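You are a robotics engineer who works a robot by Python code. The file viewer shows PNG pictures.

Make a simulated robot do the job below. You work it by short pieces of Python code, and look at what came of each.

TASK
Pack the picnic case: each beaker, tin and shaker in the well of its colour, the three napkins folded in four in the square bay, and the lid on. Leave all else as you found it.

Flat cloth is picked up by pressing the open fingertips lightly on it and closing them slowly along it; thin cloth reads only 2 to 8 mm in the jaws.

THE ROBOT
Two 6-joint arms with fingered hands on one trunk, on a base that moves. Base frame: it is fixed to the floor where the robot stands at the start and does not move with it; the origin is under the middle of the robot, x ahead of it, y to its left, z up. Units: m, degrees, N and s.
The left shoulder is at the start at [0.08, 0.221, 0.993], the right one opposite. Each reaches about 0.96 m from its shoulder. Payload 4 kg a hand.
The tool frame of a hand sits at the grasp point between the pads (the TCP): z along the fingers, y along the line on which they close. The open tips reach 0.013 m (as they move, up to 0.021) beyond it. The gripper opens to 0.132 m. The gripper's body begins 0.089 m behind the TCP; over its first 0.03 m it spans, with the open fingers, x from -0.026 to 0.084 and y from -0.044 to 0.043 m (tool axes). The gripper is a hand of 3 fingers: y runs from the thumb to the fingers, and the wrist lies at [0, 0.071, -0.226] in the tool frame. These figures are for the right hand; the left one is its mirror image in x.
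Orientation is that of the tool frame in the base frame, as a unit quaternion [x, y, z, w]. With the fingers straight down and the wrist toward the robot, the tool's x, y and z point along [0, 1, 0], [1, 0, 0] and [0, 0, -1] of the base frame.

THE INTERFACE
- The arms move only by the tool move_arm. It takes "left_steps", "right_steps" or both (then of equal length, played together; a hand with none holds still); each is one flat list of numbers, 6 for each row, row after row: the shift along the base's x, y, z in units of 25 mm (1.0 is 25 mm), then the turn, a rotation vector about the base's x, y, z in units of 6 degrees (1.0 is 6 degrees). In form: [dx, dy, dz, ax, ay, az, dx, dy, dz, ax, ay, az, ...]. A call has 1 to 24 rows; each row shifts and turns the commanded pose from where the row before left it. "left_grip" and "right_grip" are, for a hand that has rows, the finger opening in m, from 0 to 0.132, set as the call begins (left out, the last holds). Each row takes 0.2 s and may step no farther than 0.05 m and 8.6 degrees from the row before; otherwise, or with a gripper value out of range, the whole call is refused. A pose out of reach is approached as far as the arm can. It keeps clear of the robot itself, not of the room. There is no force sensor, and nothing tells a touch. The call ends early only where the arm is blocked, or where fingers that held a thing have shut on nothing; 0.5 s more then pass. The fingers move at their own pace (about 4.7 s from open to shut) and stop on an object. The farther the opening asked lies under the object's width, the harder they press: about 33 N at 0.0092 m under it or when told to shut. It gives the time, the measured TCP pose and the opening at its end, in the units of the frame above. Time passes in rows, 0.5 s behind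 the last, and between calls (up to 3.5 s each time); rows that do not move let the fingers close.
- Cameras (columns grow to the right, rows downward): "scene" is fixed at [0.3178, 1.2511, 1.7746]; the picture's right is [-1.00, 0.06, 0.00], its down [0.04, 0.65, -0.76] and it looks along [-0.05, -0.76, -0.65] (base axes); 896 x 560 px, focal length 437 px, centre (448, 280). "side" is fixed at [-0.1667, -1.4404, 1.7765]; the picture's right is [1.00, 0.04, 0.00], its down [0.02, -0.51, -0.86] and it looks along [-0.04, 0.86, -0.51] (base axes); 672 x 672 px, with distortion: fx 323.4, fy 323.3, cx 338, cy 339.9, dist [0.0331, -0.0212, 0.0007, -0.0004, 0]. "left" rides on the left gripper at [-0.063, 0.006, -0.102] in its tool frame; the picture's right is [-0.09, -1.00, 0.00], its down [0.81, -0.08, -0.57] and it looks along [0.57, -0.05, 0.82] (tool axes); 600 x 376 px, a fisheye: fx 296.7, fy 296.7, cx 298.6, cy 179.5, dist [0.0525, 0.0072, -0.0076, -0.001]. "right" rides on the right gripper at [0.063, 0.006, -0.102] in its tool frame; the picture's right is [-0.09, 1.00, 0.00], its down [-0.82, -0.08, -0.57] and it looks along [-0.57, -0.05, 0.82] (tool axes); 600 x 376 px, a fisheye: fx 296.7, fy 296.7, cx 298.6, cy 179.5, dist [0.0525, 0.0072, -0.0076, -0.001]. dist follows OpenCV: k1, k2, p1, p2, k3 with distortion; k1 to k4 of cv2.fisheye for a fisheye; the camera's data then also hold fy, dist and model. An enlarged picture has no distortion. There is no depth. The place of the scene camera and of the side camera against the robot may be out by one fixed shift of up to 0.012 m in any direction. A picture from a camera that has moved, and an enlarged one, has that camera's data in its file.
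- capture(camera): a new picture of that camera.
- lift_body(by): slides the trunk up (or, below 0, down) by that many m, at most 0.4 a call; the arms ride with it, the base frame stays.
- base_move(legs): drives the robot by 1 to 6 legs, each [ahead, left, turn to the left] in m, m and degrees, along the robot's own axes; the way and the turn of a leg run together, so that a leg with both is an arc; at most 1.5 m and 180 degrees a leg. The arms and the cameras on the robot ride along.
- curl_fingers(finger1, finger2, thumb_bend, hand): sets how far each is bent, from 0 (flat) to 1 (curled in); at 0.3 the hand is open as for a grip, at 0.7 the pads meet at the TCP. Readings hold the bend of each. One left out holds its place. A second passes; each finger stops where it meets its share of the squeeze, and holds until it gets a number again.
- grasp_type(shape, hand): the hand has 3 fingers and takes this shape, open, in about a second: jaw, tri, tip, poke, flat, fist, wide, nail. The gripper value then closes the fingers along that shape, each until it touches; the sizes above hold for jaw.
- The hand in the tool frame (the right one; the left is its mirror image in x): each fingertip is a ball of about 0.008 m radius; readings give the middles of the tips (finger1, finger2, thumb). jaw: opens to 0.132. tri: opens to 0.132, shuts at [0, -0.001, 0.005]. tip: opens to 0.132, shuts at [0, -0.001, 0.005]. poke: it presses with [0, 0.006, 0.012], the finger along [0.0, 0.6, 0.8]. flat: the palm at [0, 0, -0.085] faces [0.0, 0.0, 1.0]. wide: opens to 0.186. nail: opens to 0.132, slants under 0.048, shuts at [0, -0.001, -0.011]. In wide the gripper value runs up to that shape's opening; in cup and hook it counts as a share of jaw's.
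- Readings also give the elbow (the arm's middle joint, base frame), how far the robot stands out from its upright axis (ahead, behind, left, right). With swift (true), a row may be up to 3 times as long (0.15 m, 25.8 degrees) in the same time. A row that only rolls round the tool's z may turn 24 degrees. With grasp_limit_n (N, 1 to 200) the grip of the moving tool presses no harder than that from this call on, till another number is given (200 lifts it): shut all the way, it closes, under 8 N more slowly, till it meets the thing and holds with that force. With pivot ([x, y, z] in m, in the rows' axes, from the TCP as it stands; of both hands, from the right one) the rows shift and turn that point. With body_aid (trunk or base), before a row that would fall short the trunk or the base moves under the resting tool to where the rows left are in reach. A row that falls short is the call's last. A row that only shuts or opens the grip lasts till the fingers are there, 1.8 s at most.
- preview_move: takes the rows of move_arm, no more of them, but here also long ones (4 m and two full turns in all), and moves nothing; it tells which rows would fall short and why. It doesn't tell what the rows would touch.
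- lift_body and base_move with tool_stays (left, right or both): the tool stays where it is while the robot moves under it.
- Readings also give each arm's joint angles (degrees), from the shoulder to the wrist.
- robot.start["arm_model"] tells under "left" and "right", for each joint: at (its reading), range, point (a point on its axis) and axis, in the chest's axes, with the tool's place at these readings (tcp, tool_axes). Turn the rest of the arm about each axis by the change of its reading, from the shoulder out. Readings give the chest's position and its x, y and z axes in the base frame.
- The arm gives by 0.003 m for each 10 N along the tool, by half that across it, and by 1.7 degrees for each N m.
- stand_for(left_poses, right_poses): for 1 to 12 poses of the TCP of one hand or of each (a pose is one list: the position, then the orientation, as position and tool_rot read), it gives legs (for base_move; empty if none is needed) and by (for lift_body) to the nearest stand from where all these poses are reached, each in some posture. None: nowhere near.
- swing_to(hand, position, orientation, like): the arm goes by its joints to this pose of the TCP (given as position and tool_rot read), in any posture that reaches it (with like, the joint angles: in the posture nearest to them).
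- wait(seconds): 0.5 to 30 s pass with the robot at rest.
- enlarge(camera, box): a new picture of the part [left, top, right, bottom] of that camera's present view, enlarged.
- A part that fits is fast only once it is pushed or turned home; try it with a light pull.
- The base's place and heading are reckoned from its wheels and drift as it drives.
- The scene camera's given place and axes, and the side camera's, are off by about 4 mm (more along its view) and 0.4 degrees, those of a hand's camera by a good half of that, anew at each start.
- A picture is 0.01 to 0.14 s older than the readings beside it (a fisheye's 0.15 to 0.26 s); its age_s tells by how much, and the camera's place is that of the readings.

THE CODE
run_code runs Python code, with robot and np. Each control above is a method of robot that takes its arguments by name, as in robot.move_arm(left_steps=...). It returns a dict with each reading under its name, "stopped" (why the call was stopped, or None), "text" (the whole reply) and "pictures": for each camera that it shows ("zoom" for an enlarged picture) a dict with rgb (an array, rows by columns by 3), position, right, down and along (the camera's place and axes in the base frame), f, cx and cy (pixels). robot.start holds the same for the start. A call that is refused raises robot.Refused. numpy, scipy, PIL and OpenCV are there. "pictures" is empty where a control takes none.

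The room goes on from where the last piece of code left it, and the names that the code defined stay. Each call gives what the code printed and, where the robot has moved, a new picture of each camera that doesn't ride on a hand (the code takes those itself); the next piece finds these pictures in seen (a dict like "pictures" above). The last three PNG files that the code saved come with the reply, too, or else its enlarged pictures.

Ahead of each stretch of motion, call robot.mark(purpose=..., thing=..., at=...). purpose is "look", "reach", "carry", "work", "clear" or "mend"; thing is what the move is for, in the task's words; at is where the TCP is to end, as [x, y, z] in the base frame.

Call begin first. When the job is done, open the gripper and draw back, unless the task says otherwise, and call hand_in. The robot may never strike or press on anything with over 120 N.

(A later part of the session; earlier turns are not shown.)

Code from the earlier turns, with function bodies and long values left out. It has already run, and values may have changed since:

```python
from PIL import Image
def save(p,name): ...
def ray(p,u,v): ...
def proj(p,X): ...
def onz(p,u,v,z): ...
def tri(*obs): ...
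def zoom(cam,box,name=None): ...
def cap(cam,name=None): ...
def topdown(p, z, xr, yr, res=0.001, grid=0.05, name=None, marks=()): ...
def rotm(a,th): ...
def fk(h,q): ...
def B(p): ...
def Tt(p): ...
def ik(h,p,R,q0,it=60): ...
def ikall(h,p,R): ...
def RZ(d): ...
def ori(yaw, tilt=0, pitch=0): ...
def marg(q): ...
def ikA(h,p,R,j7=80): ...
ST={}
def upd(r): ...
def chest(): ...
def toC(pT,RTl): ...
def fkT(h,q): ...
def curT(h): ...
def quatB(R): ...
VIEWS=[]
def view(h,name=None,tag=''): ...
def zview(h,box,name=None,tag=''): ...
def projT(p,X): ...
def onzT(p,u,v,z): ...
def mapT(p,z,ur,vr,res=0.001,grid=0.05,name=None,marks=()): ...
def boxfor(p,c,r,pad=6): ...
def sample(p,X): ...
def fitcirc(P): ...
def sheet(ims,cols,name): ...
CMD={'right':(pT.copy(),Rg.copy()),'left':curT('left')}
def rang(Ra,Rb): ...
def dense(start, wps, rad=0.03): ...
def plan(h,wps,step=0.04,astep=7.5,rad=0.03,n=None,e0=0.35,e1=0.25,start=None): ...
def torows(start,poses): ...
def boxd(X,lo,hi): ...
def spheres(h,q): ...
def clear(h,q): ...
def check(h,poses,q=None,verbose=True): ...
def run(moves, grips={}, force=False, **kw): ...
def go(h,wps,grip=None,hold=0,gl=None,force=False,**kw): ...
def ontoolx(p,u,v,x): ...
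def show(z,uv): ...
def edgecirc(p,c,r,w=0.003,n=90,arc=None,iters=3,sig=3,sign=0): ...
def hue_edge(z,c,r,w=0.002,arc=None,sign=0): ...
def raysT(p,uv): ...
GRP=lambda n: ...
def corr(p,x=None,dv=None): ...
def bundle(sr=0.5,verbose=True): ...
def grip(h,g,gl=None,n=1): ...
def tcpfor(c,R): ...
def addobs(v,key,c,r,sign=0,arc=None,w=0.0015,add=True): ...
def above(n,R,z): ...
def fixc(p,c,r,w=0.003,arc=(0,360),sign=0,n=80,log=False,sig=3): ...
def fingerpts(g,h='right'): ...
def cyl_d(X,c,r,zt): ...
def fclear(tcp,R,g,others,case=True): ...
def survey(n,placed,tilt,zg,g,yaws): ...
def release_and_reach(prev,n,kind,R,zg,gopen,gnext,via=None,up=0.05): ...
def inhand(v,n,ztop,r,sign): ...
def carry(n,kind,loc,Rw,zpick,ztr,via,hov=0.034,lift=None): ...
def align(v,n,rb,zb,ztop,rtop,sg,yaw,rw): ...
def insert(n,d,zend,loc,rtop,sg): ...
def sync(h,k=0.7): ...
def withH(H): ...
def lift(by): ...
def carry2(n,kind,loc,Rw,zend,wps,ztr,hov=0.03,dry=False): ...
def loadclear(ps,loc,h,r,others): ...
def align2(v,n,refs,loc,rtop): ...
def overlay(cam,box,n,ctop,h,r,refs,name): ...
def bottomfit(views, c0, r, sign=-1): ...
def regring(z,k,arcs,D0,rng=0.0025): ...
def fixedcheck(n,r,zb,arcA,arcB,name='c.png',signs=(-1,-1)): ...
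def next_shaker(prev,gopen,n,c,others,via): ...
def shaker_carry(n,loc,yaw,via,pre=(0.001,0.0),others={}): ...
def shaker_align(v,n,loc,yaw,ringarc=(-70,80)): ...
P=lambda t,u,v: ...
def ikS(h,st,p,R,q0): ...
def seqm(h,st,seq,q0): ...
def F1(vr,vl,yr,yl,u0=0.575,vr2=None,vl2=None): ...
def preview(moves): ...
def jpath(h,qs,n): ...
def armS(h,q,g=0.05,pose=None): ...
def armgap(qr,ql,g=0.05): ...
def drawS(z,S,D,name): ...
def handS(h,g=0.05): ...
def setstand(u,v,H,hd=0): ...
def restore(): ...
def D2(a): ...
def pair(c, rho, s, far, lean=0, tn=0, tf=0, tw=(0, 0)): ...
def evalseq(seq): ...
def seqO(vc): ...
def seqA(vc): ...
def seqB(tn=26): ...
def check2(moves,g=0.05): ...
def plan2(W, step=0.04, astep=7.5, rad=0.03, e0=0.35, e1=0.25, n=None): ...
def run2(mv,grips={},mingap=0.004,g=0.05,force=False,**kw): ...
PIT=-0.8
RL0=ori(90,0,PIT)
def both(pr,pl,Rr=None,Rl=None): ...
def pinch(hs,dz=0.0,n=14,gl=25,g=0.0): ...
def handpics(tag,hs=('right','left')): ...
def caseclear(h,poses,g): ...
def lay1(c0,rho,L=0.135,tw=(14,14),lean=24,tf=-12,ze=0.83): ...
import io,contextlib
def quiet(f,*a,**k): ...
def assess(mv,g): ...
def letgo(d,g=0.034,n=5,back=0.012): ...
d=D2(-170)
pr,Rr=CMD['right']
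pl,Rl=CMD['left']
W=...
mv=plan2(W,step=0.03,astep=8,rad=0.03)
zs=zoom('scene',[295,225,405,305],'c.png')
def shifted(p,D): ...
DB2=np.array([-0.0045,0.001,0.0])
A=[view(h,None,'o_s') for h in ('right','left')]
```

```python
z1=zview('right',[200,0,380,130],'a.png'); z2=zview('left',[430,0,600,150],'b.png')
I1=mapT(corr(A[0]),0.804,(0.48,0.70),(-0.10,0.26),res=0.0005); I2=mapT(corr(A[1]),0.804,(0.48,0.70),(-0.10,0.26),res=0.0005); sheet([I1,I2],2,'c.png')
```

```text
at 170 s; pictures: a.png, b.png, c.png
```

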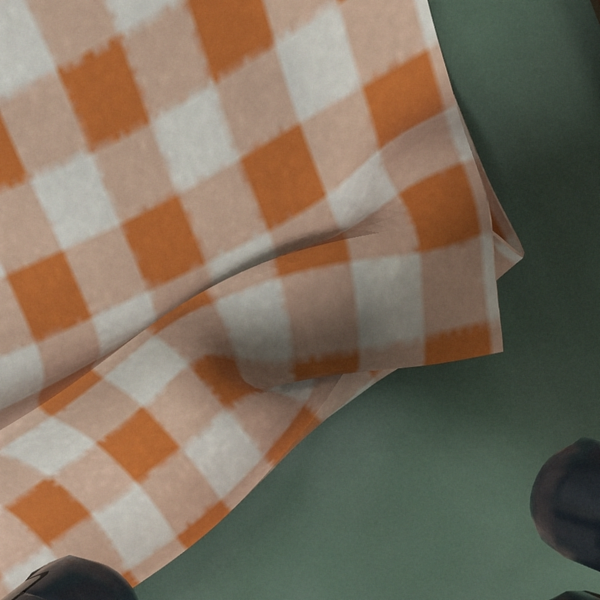

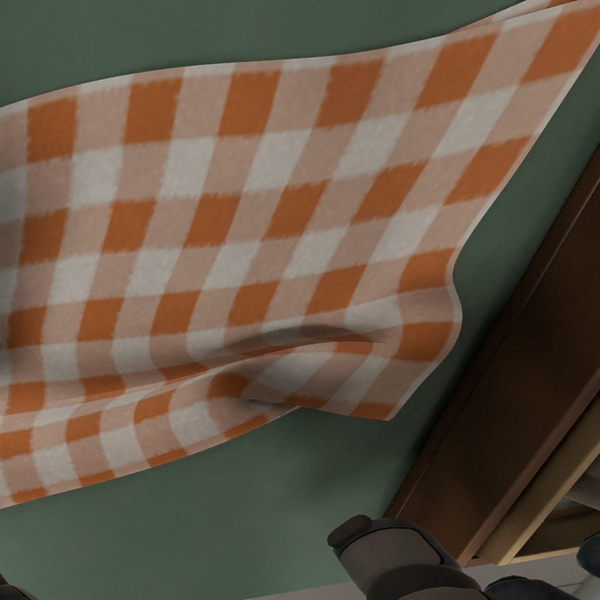

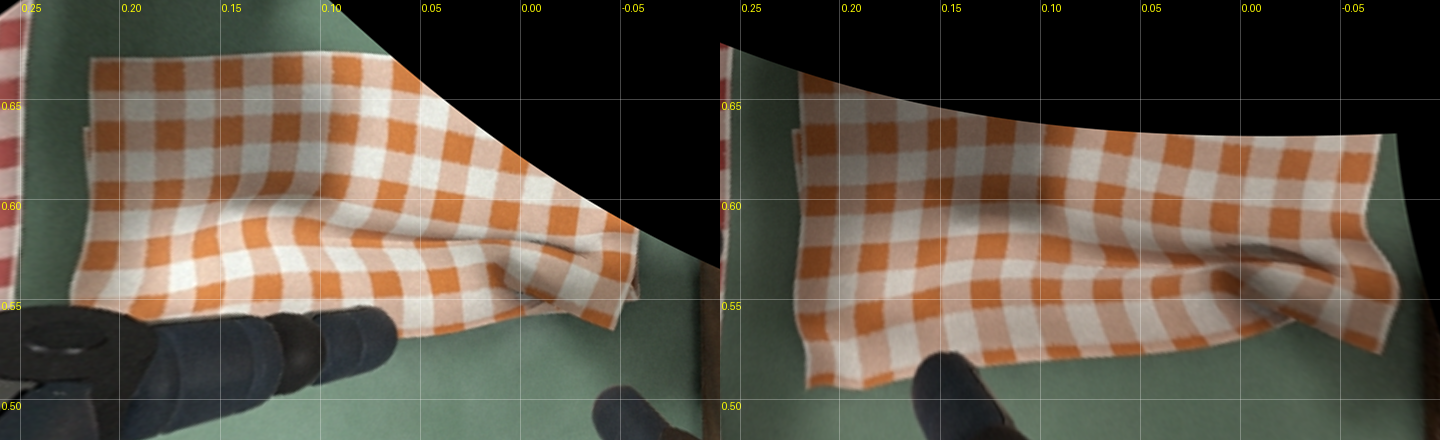

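```python
sync('left'); sync('right')
robot.mark(purpose='work',thing='orange napkin',at=B([0.535,0.175,0.816]).tolist())
go('left',[((0.566,0.176,0.84),RL0,0.015),((0.565,0.176,0.8148),RL0)],step=0.025,e1=0.15)
print(curT('left')[0])
go('left',[((0.536,0.176,0.8148),RL0)],step=0.008,e0=0.6,e1=0.6)
v=view('left','a.png','o_d'); zs=zoom('scene',[295,235,405,305],'c.png')
I0=mapT(shifted(zs,DB2),0.803,(0.45,0.76),(-0.10,0.28),res=0.0005,grid=0.05,name='b.png')
```

```text
left 8 rows err 0.0001 marg 15 shelf/table/wall [0.167 0.087 0.345] q [-19.   2.  84.  38. -75. 102.] maxdq 7
  left at [0.5652 0.1759 0.8157] off [ 0.2 -0.1  0.9] 0.1 deg gap 0.0539 H 1.4796
[0.5652 0.1759 0.8157]
left 5 rows err 0.0001 marg 41 shelf/table/wall [0.257 0.087 0.383] q [-21.  -3.  88.  38. -74. 104.] maxdq 1
  left at [0.5357 0.1764 0.8155] off [-0.3  0.4  0.7] 0.1 deg gap 0.055 H 1.4796
at 174 s; pictures: scene, side, a.png, c.png, b.png
```

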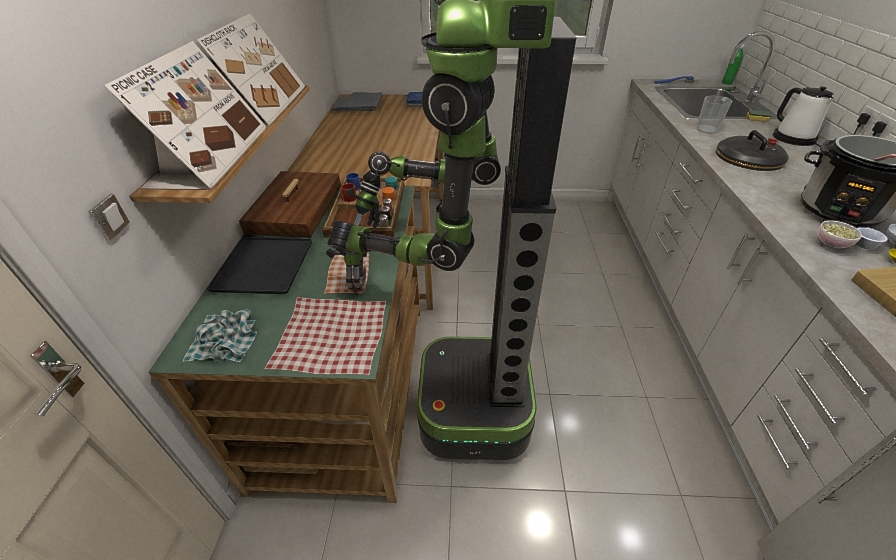

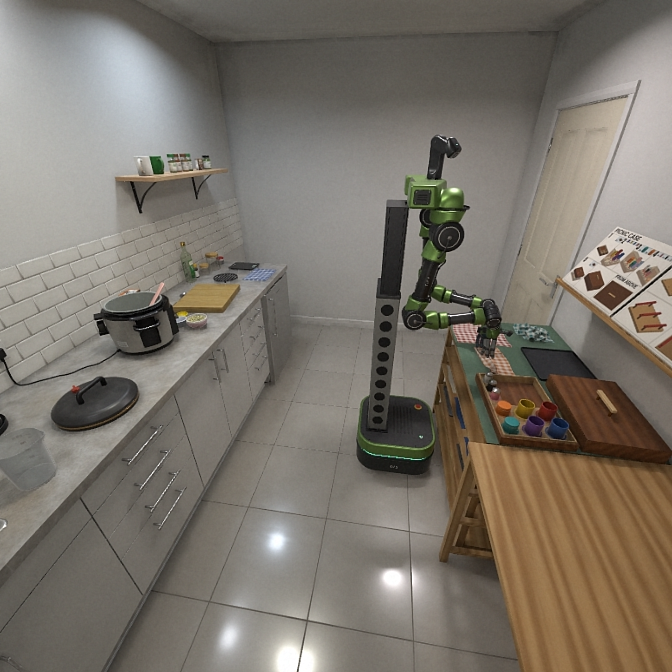

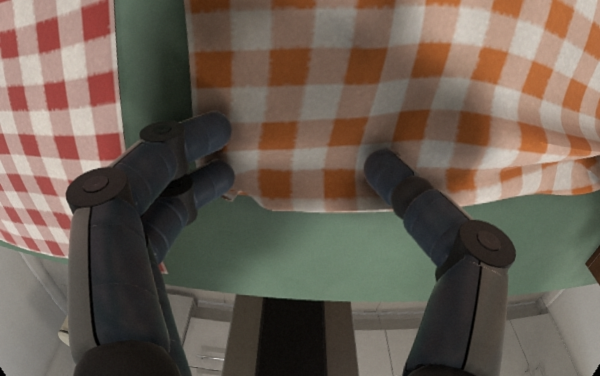

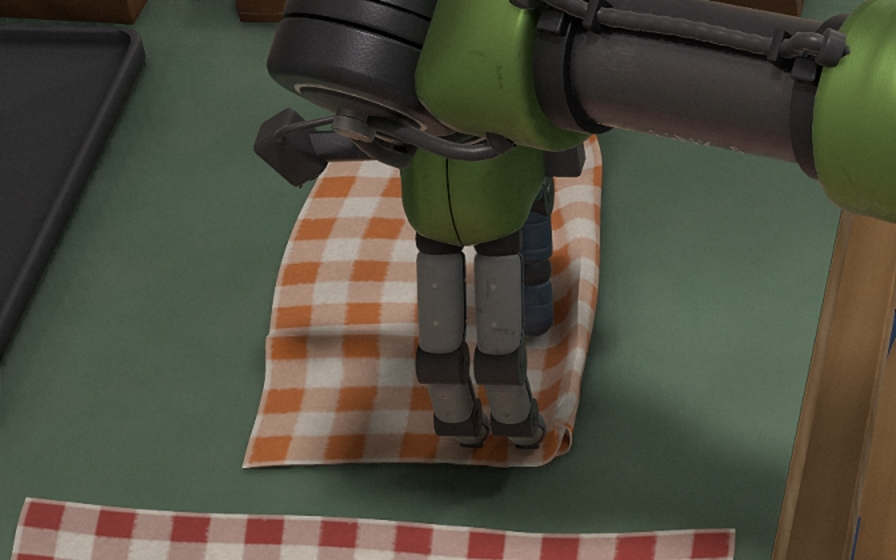

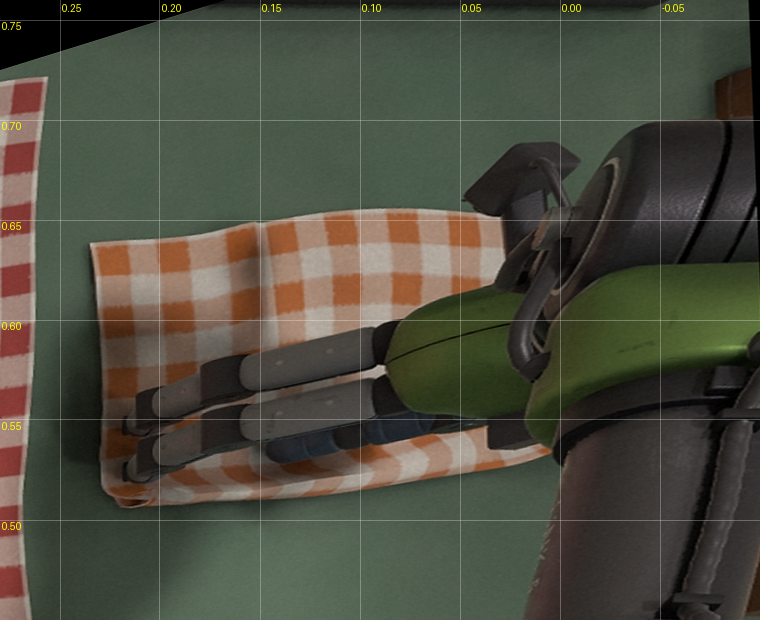

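```python
robot.mark(purpose='reach',thing='orange napkin',at=B([0.538,0.083,0.815]).tolist())
pl,Rl=CMD['left']; pr,Rr=CMD['right']
RN=ori(-85,0,PIT)
W=[{'left':(pl+[0.0,0,0.04],Rl),'right':(pr+[0,0.003,0],Rr)},{'left':(np.array([0.68,0.17,0.895]),ori(95,3)),'right':(np.array([0.534,0.025,0.89]),ori(-98,5))},{'left':(np.array([0.705,0.12,0.885]),ori(95,3)),'right':(np.array([0.538,0.083,0.85]),RN)}]
mv=plan2(W,step=0.035,astep=8,rad=0.03)
run2(mv,{'right':0.062,'left':0.062},g=0.062)
A=[view(h,None,'o_2h') for h in ('right','left')]; sheet([Image.fromarray(a['rgb']) for a in A],2,'a.png')
I1=mapT(corr(A[0]),0.804,(0.48,0.70),(-0.10,0.26),res=0.0005); I2=mapT(corr(A[1]),0.804,(0.48,0.70),(-0.10,0.26),res=0.0005); sheet([I1,I2],2,'b.png')
zs=zoom('scene',[295,235,405,305],'c.png')
```

```text
right 10 rows err 0.0000 marg 15 shelf/table/wall [0.252 0.122 0.405] q [ -14.   -4.   96. -141.   86.  -81.] maxdq 5
left 10 rows err 0.0000 marg 33 shelf/table/wall [0.093 0.101 0.233] q [-20.  27.  61.  39. -75. 109.] maxdq 7
arm gap 0.042 at row 2 (np.int64(36), np.int64(39))
left 10 rows err 0.0000 marg 33 shelf/table/wall [0.093 0.101 0.233] q [-20.  27.  61.  39. -75. 109.] maxdq 7
right 10 rows err 0.0000 marg 15 shelf/table/wall [0.252 0.122 0.405] q [ -14.   -4.   96. -141.   86.  -81.] maxdq 5
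  left at [0.7045 0.1197 0.8846] off [-0.5 -0.3 -0.4] 0.3 deg gap 0.0625 H 1.4796
  right at [0.5376 0.0831 0.8505] off [-0.4  0.1  0.5] 0.2 deg gap 0.0616 H 1.4796
at 176 s; pictures: scene, side, a.png, b.png, c.png
```

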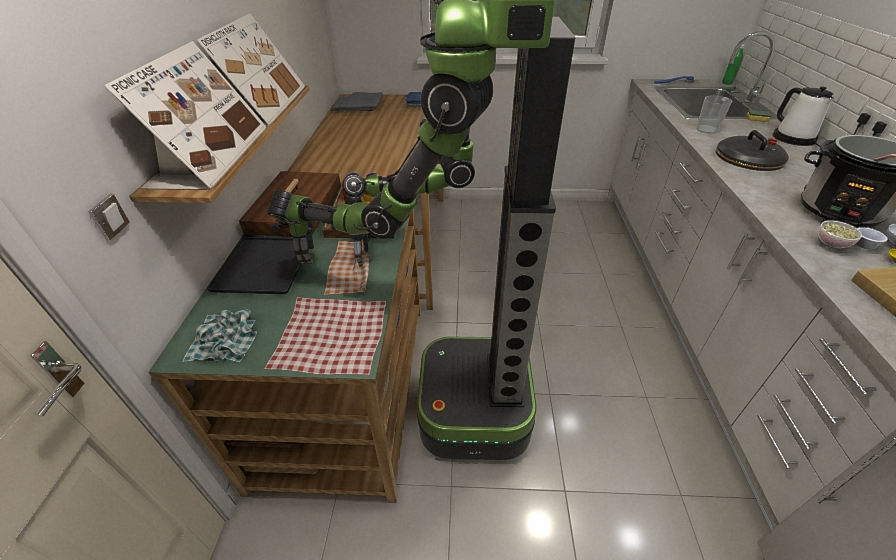

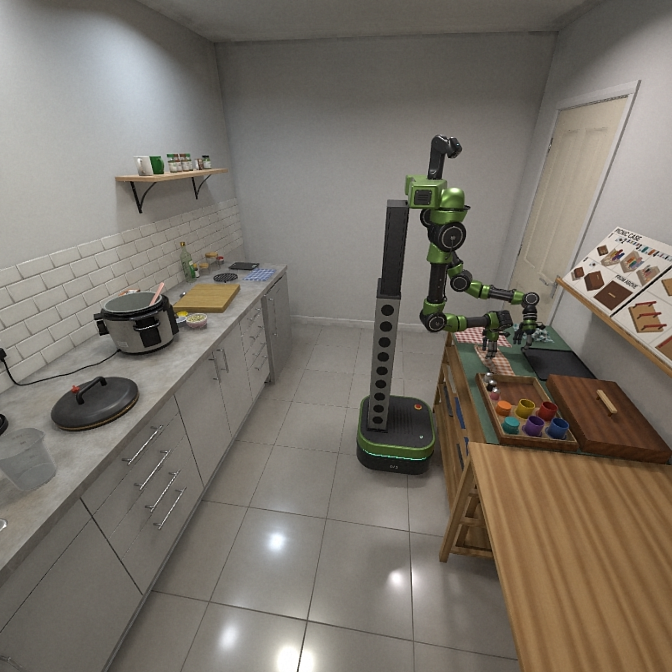

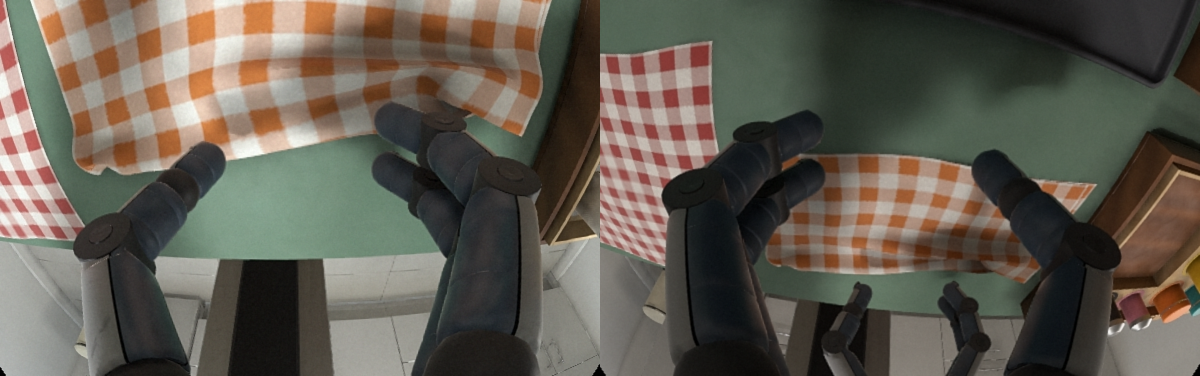

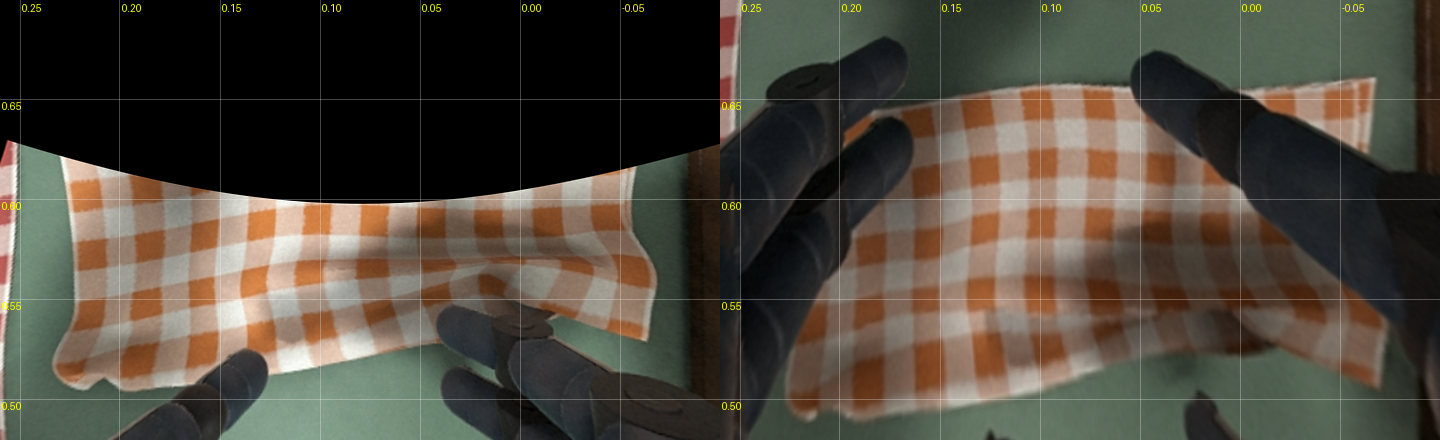

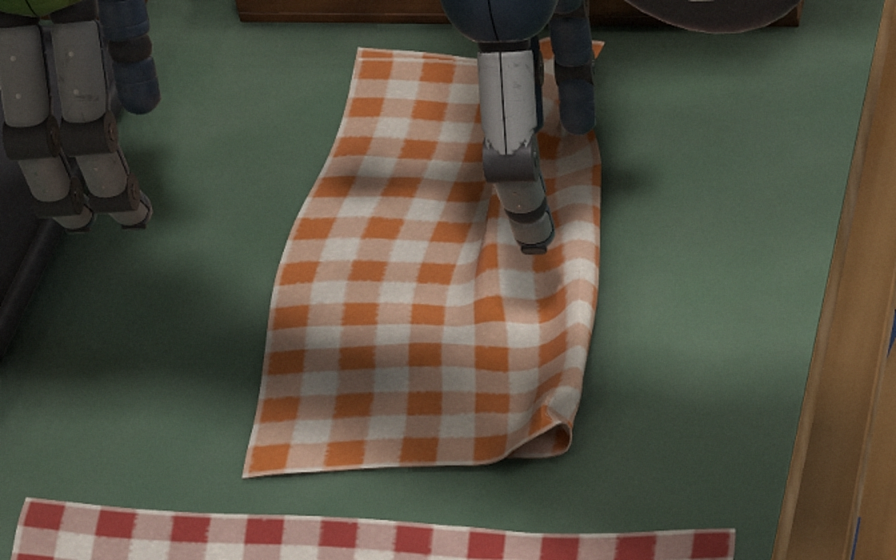

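```python
sync('right'); RN=ori(-82,0,PIT)
go('right',[((0.544,0.086,0.8142),RN)],step=0.015,e1=0.2)
robot.mark(purpose='work',thing='orange napkin',at=B([0.544,0.086,0.8155]).tolist())
pinch(['right'],n=13)
handpics('o_2p'); zoom('scene',[295,235,405,305],'c.png');
```

```text
right 5 rows err 0.0001 marg 23 shelf/table/wall [0.243 0.086 0.399] q [ -14.   -2.   88. -141.   83.  -88.] maxdq 3
  right at [0.5437 0.0859 0.8151] off [-0.3 -0.1  0.9] 0.1 deg gap 0.0616 H 1.4797
right gap 0.0 [[0.0118, 0.0034, 0.0059], [-0.0121, 0.0045, 0.0048], [-0.0001, -0.0104, 0.0026]] [0.5443 0.0859 0.8157] off [ 0.3 -0.1  1.5]
at 184 s; pictures: scene, side, a.png, b.png, c.png
```

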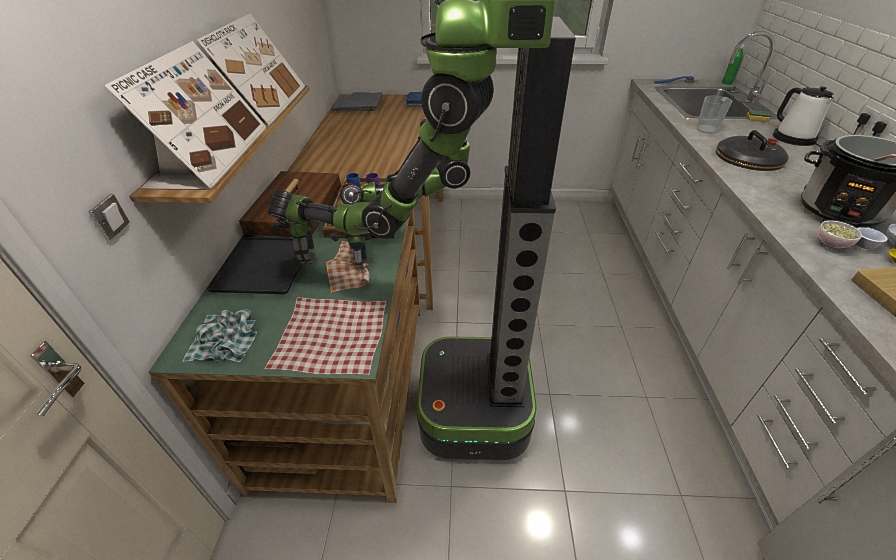

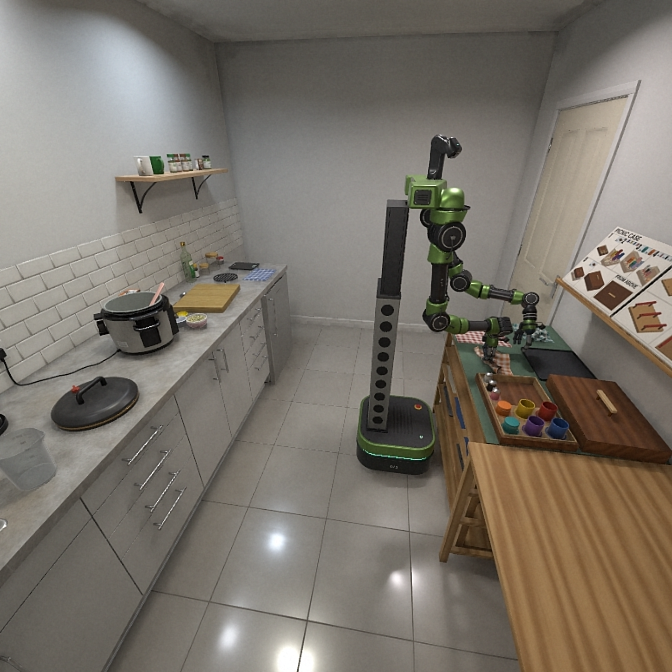

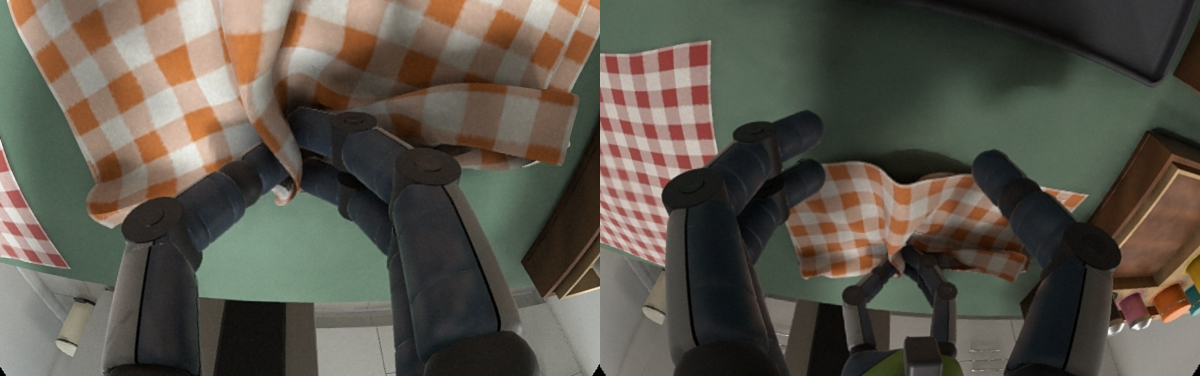

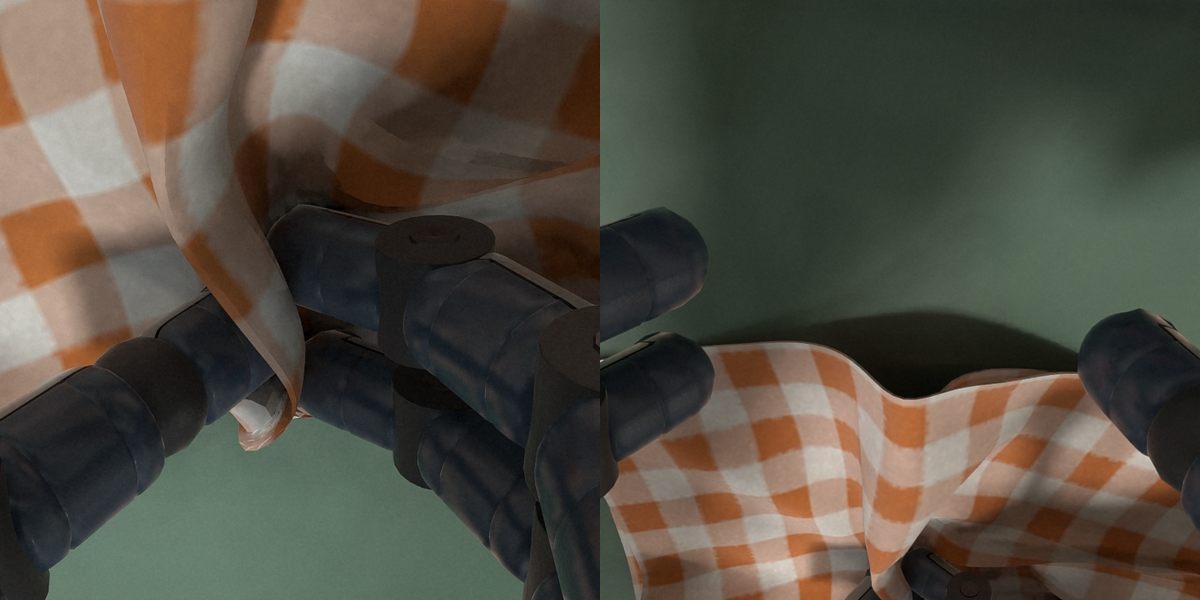

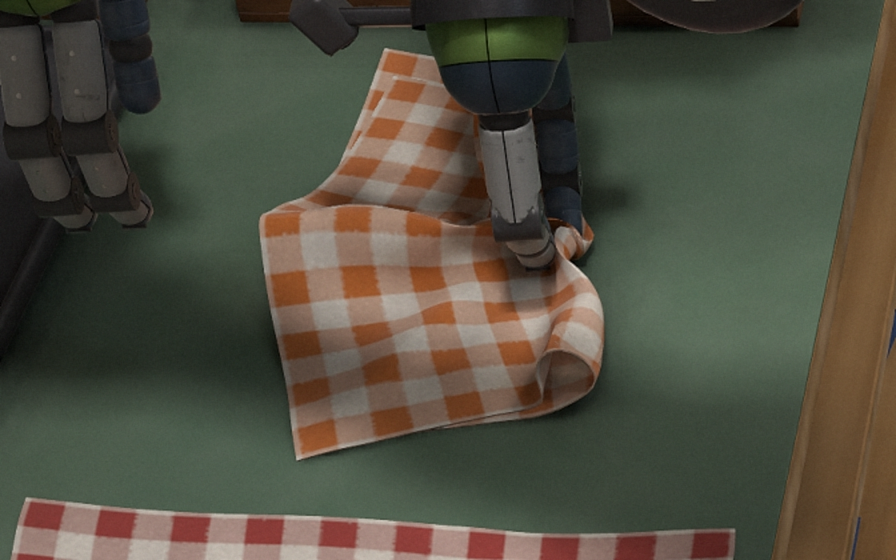

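```python
def bright(p,gam=0.55): return Image.fromarray((255*(p['rgb']/255.)**gam).astype(np.uint8))
z=zview('left',[245,135,375,225]); bright(z).resize((900,900)).save('a.png')
bright(zoom('side',[480,335,535,385]),0.8).save('b.png')
zs=zoom('scene',[320,240,380,295],'c.png')
vl=[x for x in VIEWS if x['tag']=='o_2p' and x['h']=='left'][0]
X,e=tri((corr(vl),899-600,184),(shifted(zoom('scene',[295,235,405,305]),DB2),262,218)); print('crest at the open edge',Tt(X),e)
save(zs,'c.png')
```

```text
crest at the open edge [0.6552 0.1109 0.8352] [0.0008, 0.0008]
at 184 s; pictures: a.png, b.png, c.png
```

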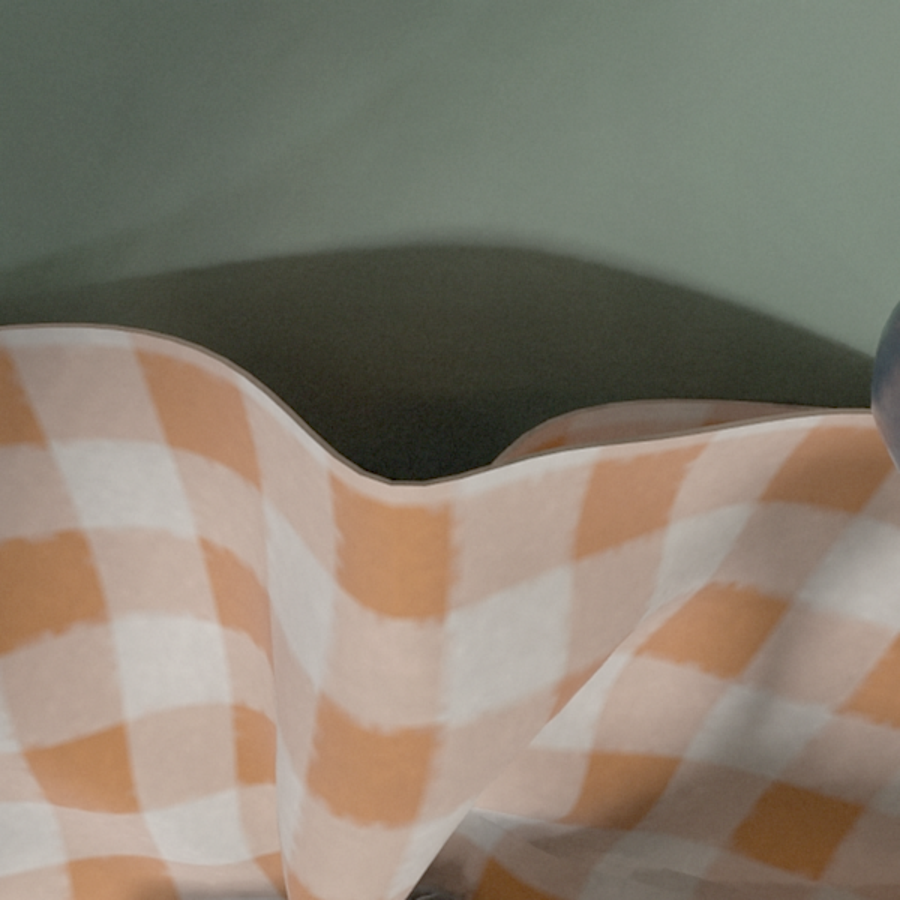

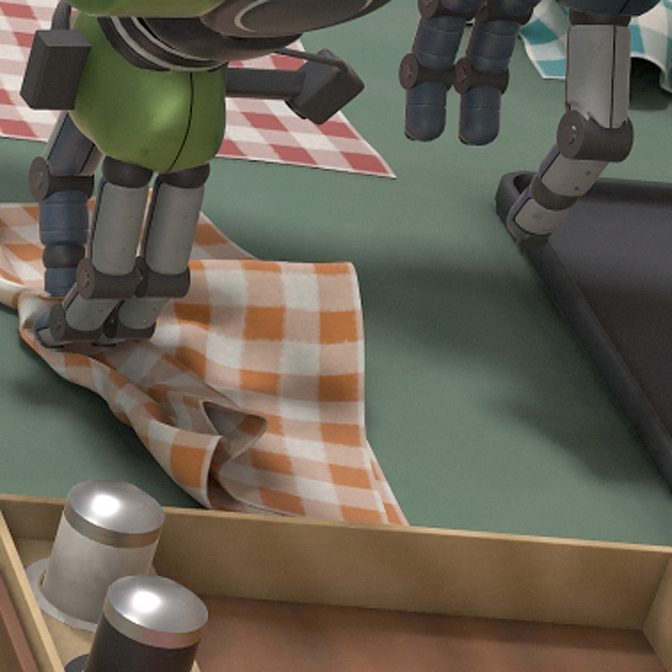

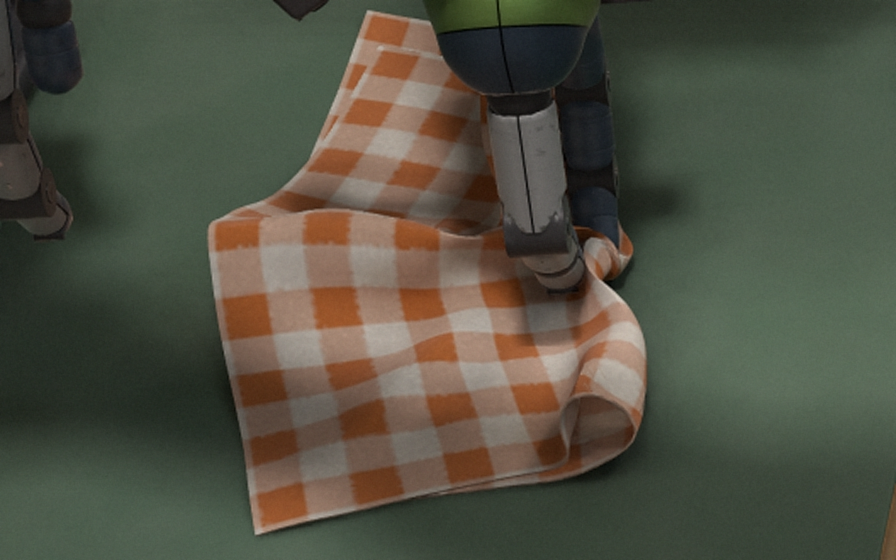

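```python
sync('left')
pr=CMD['right'][0].copy()
for tn,tf in [(25,0),(30,0),(28,4),(32,4)]:
    Pn=(pr+[0,0,0.009],ori(-80,tn)); Pf=(np.array([0.634,0.106,0.8158]),ori(100,tf,PIT))
    qr,e1=ik('right',*toC(*Pn),ST['right_joint angles']); ql,e2=ik('left',*toC(*Pf),ST['left_joint angles']); print(tn,tf,armgap(qr,ql,0.062),marg(qr),marg(ql))
Pn=(pr+[0,0,0.010],ori(-80,30)); RF=ori(100,2,PIT)
W=[{'right':Pn,'left':(np.array([0.672,0.112,0.875]),RF)},{'right':Pn,'left':(np.array([0.637,0.106,0.855]),RF)},{'right':Pn,'left':(np.array([0.634,0.106,0.8158]),RF)}]
mv=plan2(W,step=0.02,astep=7,rad=0.015,e1=0.2)
robot.mark(purpose='reach',thing='orange napkin',at=B([0.634,0.106,0.8158]).tolist())
run2(mv,g=0.062)
handpics('o_2q'); zoom('scene',[295,235,405,305],'c.png');
```

```text
25 0 (np.float64(0.003247969005006386), np.int64(55), np.int64(63)) 27.54263186958758 52.75746534668779
30 0 (np.float64(0.01454310406133861), np.int64(55), np.int64(63)) 29.841785082335633 52.75746534668779
28 4 (np.float64(0.01932743435505399), np.int64(55), np.int64(63)) 28.8275937436012 50.16548806650995
32 4 (np.float64(0.028371088481336626), np.int64(55), np.int64(63)) 31.00485701437657 50.16548806650995
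right 11 rows err 0.0000 marg 23 shelf/table/wall [0.259 0.081 0.405] q [ -15.  -18.   99. -134.   57. -113.] maxdq 7
left 11 rows err 0.0001 marg 40 shelf/table/wall [0.098 0.088 0.237] q [-25.  16.  66.  37. -64. 114.] maxdq 2
arm gap 0.019 at row 10 (np.int64(55), np.int64(63))
right 11 rows err 0.0000 marg 23 shelf/table/wall [0.259 0.081 0.405] q [ -15.  -18.   99. -134.   57. -113.] maxdq 7
left 11 rows err 0.0001 marg 40 shelf/table/wall [0.098 0.088 0.237] q [-25.  16.  66.  37. -64. 114.] maxdq 2
  right at [0.5441 0.0857 0.8245] off [ 0.1 -0.3  0.3] 0.2 deg gap 0.0 H 1.4796
  left at [0.6342 0.1055 0.8158] off [ 0.2 -0.5  0. ] 0.2 deg gap 0.0625 H 1.4796
at 186 s; pictures: scene, side, a.png, b.png, c.png
```

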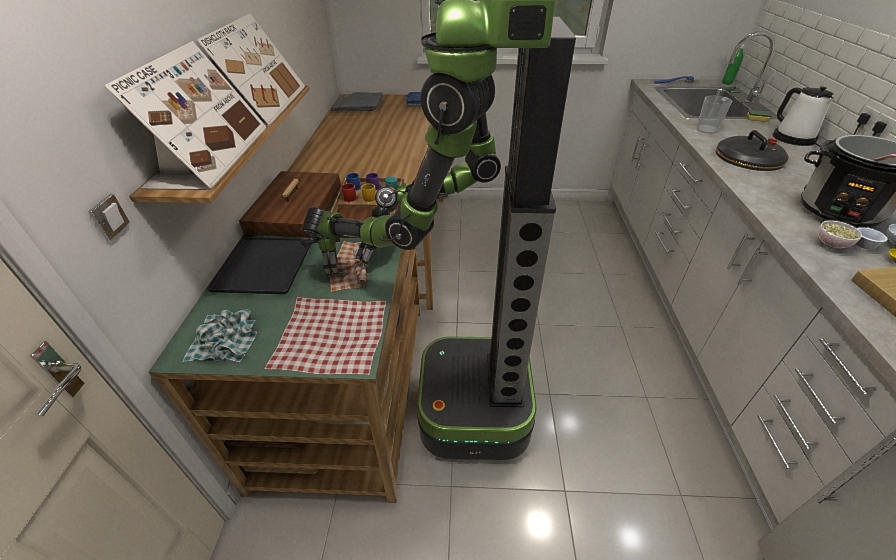

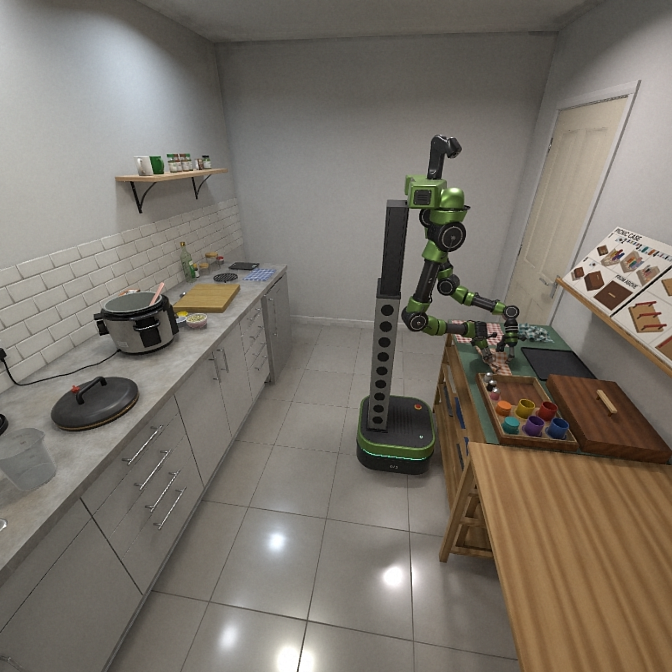

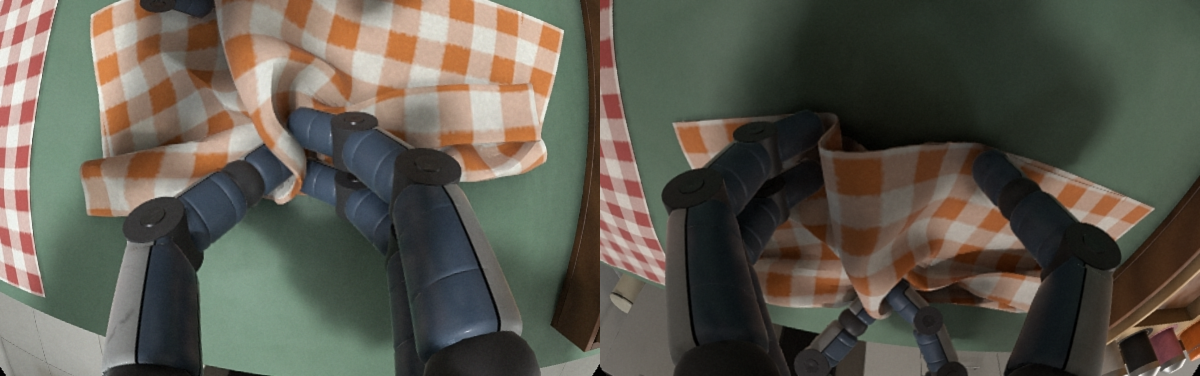

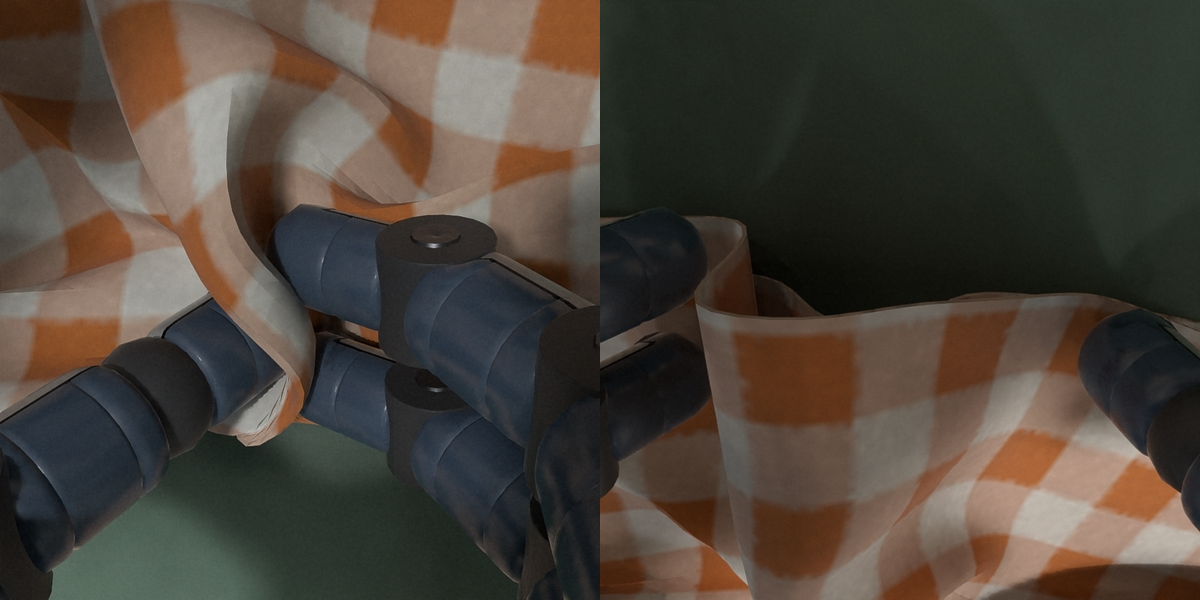

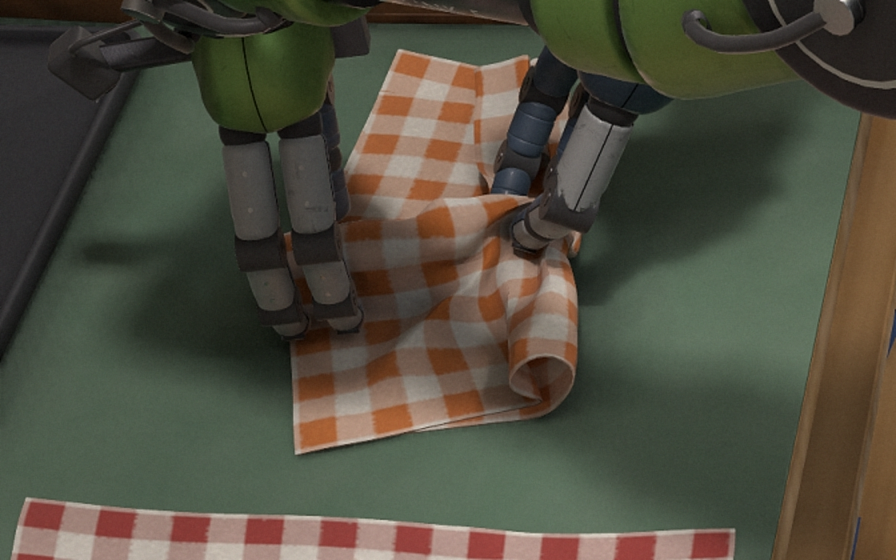

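```python
robot.mark(purpose='work',thing='orange napkin',at=B([0.629,0.105,0.8155]).tolist())
p,R=CMD['left']; ps=[(p+np.array([-0.005,-0.001,-0.0005])*min(1,(i+1)/4),R) for i in range(14)]
r=upd(robot.move_arm(left_steps=torows(CMD['left'],ps),left_grip=0.0,grasp_limit_n=25)); CMD['left']=ps[-1]
print(ST['left_finger_gap'],ST['left_fingertips'],curT('left')[0]-ps[-1][0])
handpics('o_2r'); zoom('scene',[295,235,405,305],'c.png');
```

```text
0.0 [[-0.0117, 0.0064, 0.0053], [0.0115, 0.0061, 0.0062], [0.0001, -0.009, 0.0046]] [-0.0001  0.0002  0.0007]
at 190 s; pictures: scene, side, a.png, b.png, c.png
```

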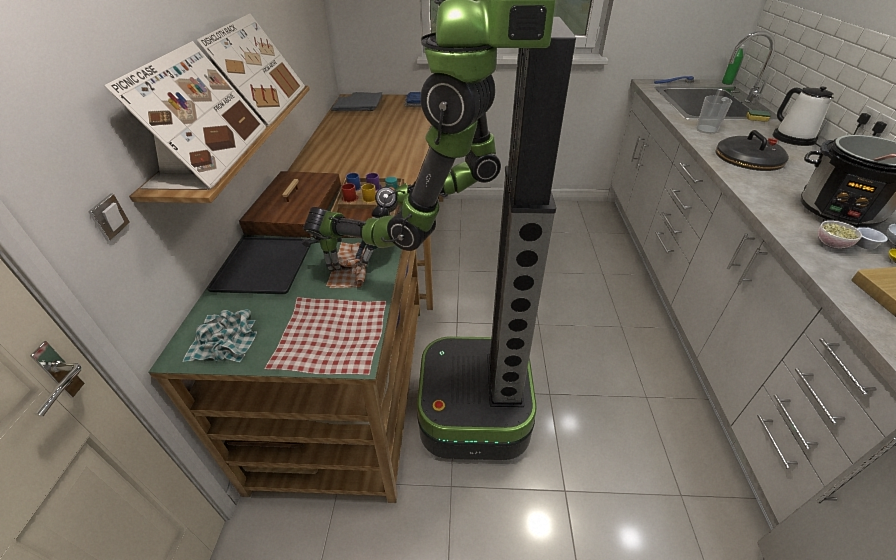

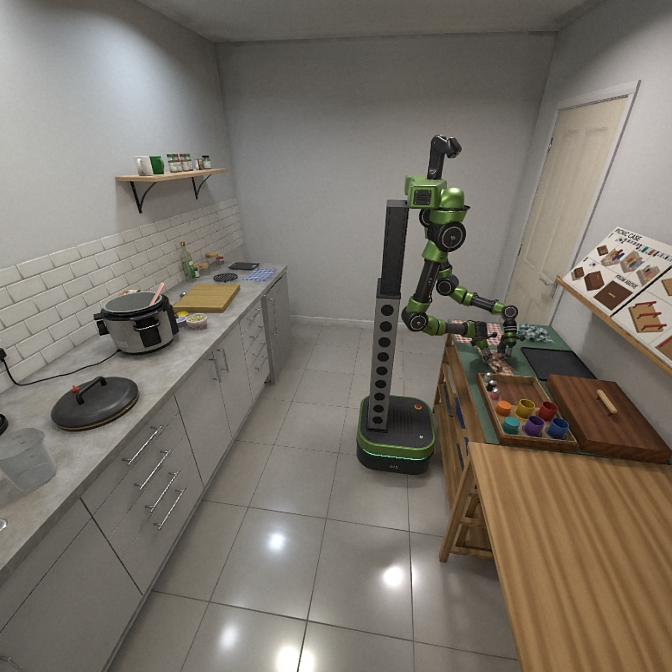

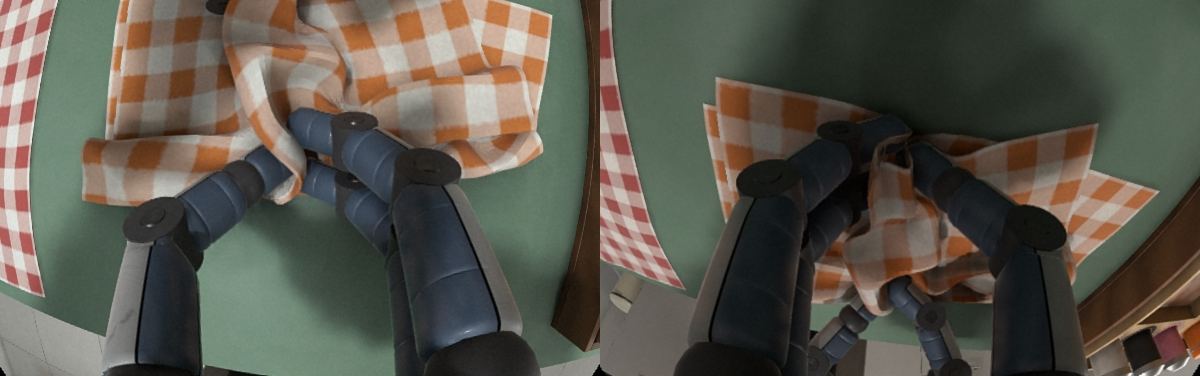

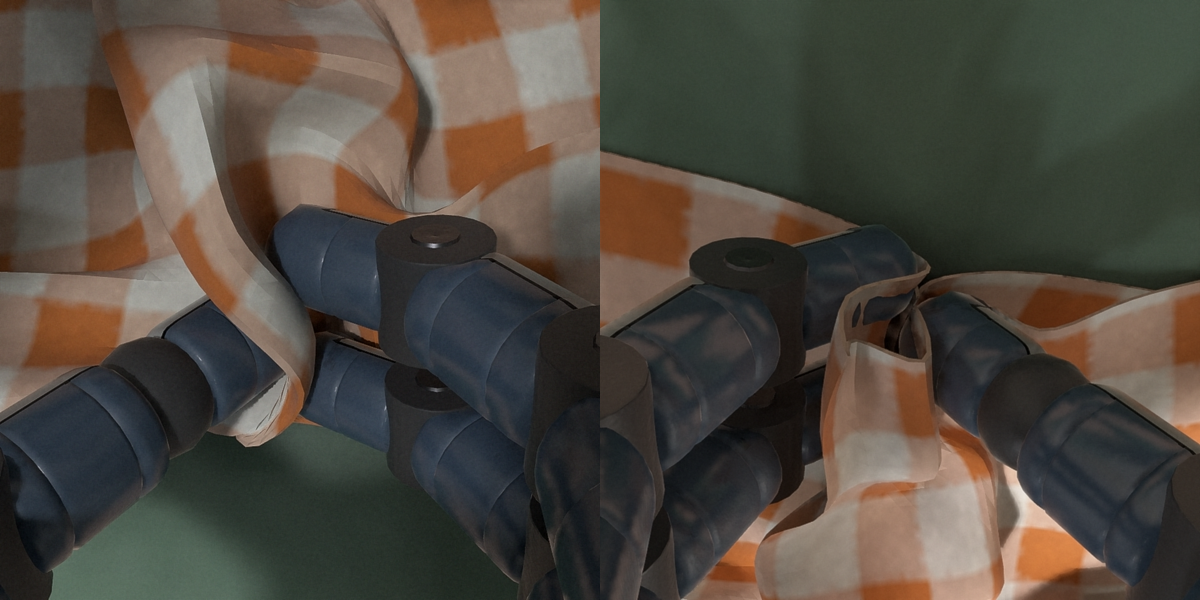

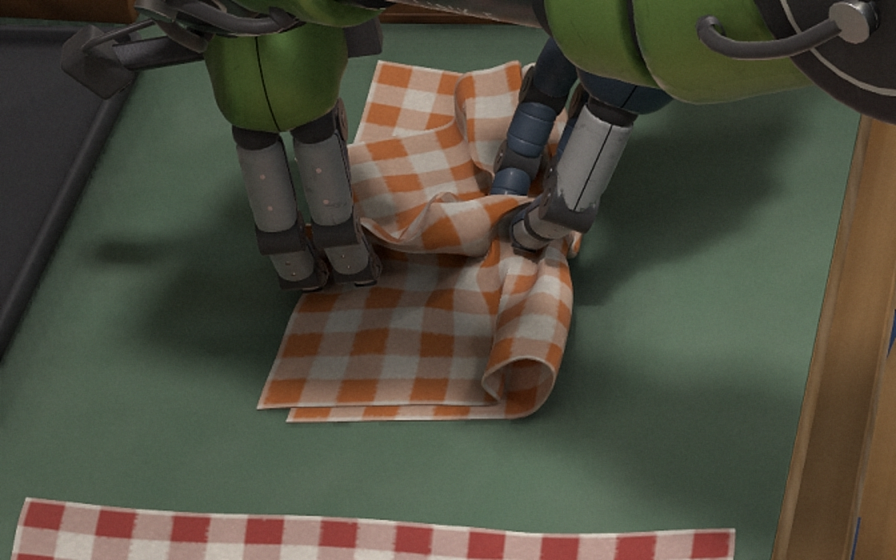

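```python
robot.mark(purpose='mend',thing='orange napkin',at=B([0.635,0.10,0.85]).tolist())
pl,Rl=CMD['left']; pr,Rr=CMD['right']
run({'left':[(pl+[0,0,0.004*min(i+1,2)],Rl) for i in range(7)]},{'left':0.06},force=True)
W=[{'right':(pr+[0.002,0,0.02],Rr),'left':(pl+[0.03,0,0.04],Rl)},{'right':(pr+[0.005,0,0.062],Rr),'left':(pl+[0.065,0,0.085],Rl)}]
run2(plan2(W,step=0.02),g=0.06)
handpics('o_2s'); zoom('scene',[295,225,405,305],'c.png'); bright(zoom('side',[470,325,545,395]),0.8).save('b.png')
```

```text
left 7 rows err 0.0000 marg 50 shelf/table/wall [0.196 0.091 0.312] q [-25.  15.  68.  36. -65. 115.] maxdq 1
  left at [0.6284 0.1055 0.8236] off [-0.6  0.5  0.3] 0.2 deg gap 0.0601 H 1.4796
right 8 rows err 0.0001 marg 26 shelf/table/wall [0.307 0.084 0.456] q [ -15.  -19.  110. -138.   65. -105.] maxdq 2
left 8 rows err 0.0001 marg 41 shelf/table/wall [0.103 0.101 0.247] q [-22.  24.  68.  35. -74. 118.] maxdq 2
arm gap 0.019 at row 0 (np.int64(55), np.int64(61))
right 8 rows err 0.0001 marg 26 shelf/table/wall [0.307 0.084 0.456] q [ -15.  -19.  110. -138.   65. -105.] maxdq 2
left 8 rows err 0.0001 marg 41 shelf/table/wall [0.103 0.101 0.247] q [-22.  24.  68.  35. -74. 118.] maxdq 2
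  right at [0.549  0.0863 0.8858] off [-0.   0.3 -0.4] 0.2 deg gap 0.0 H 1.4796
  left at [0.6938 0.105  0.9006] off [-0.2 -0.   0.3] 0.2 deg gap 0.0601 H 1.4796
at 194 s; pictures: scene, side, a.png, c.png, b.png
```

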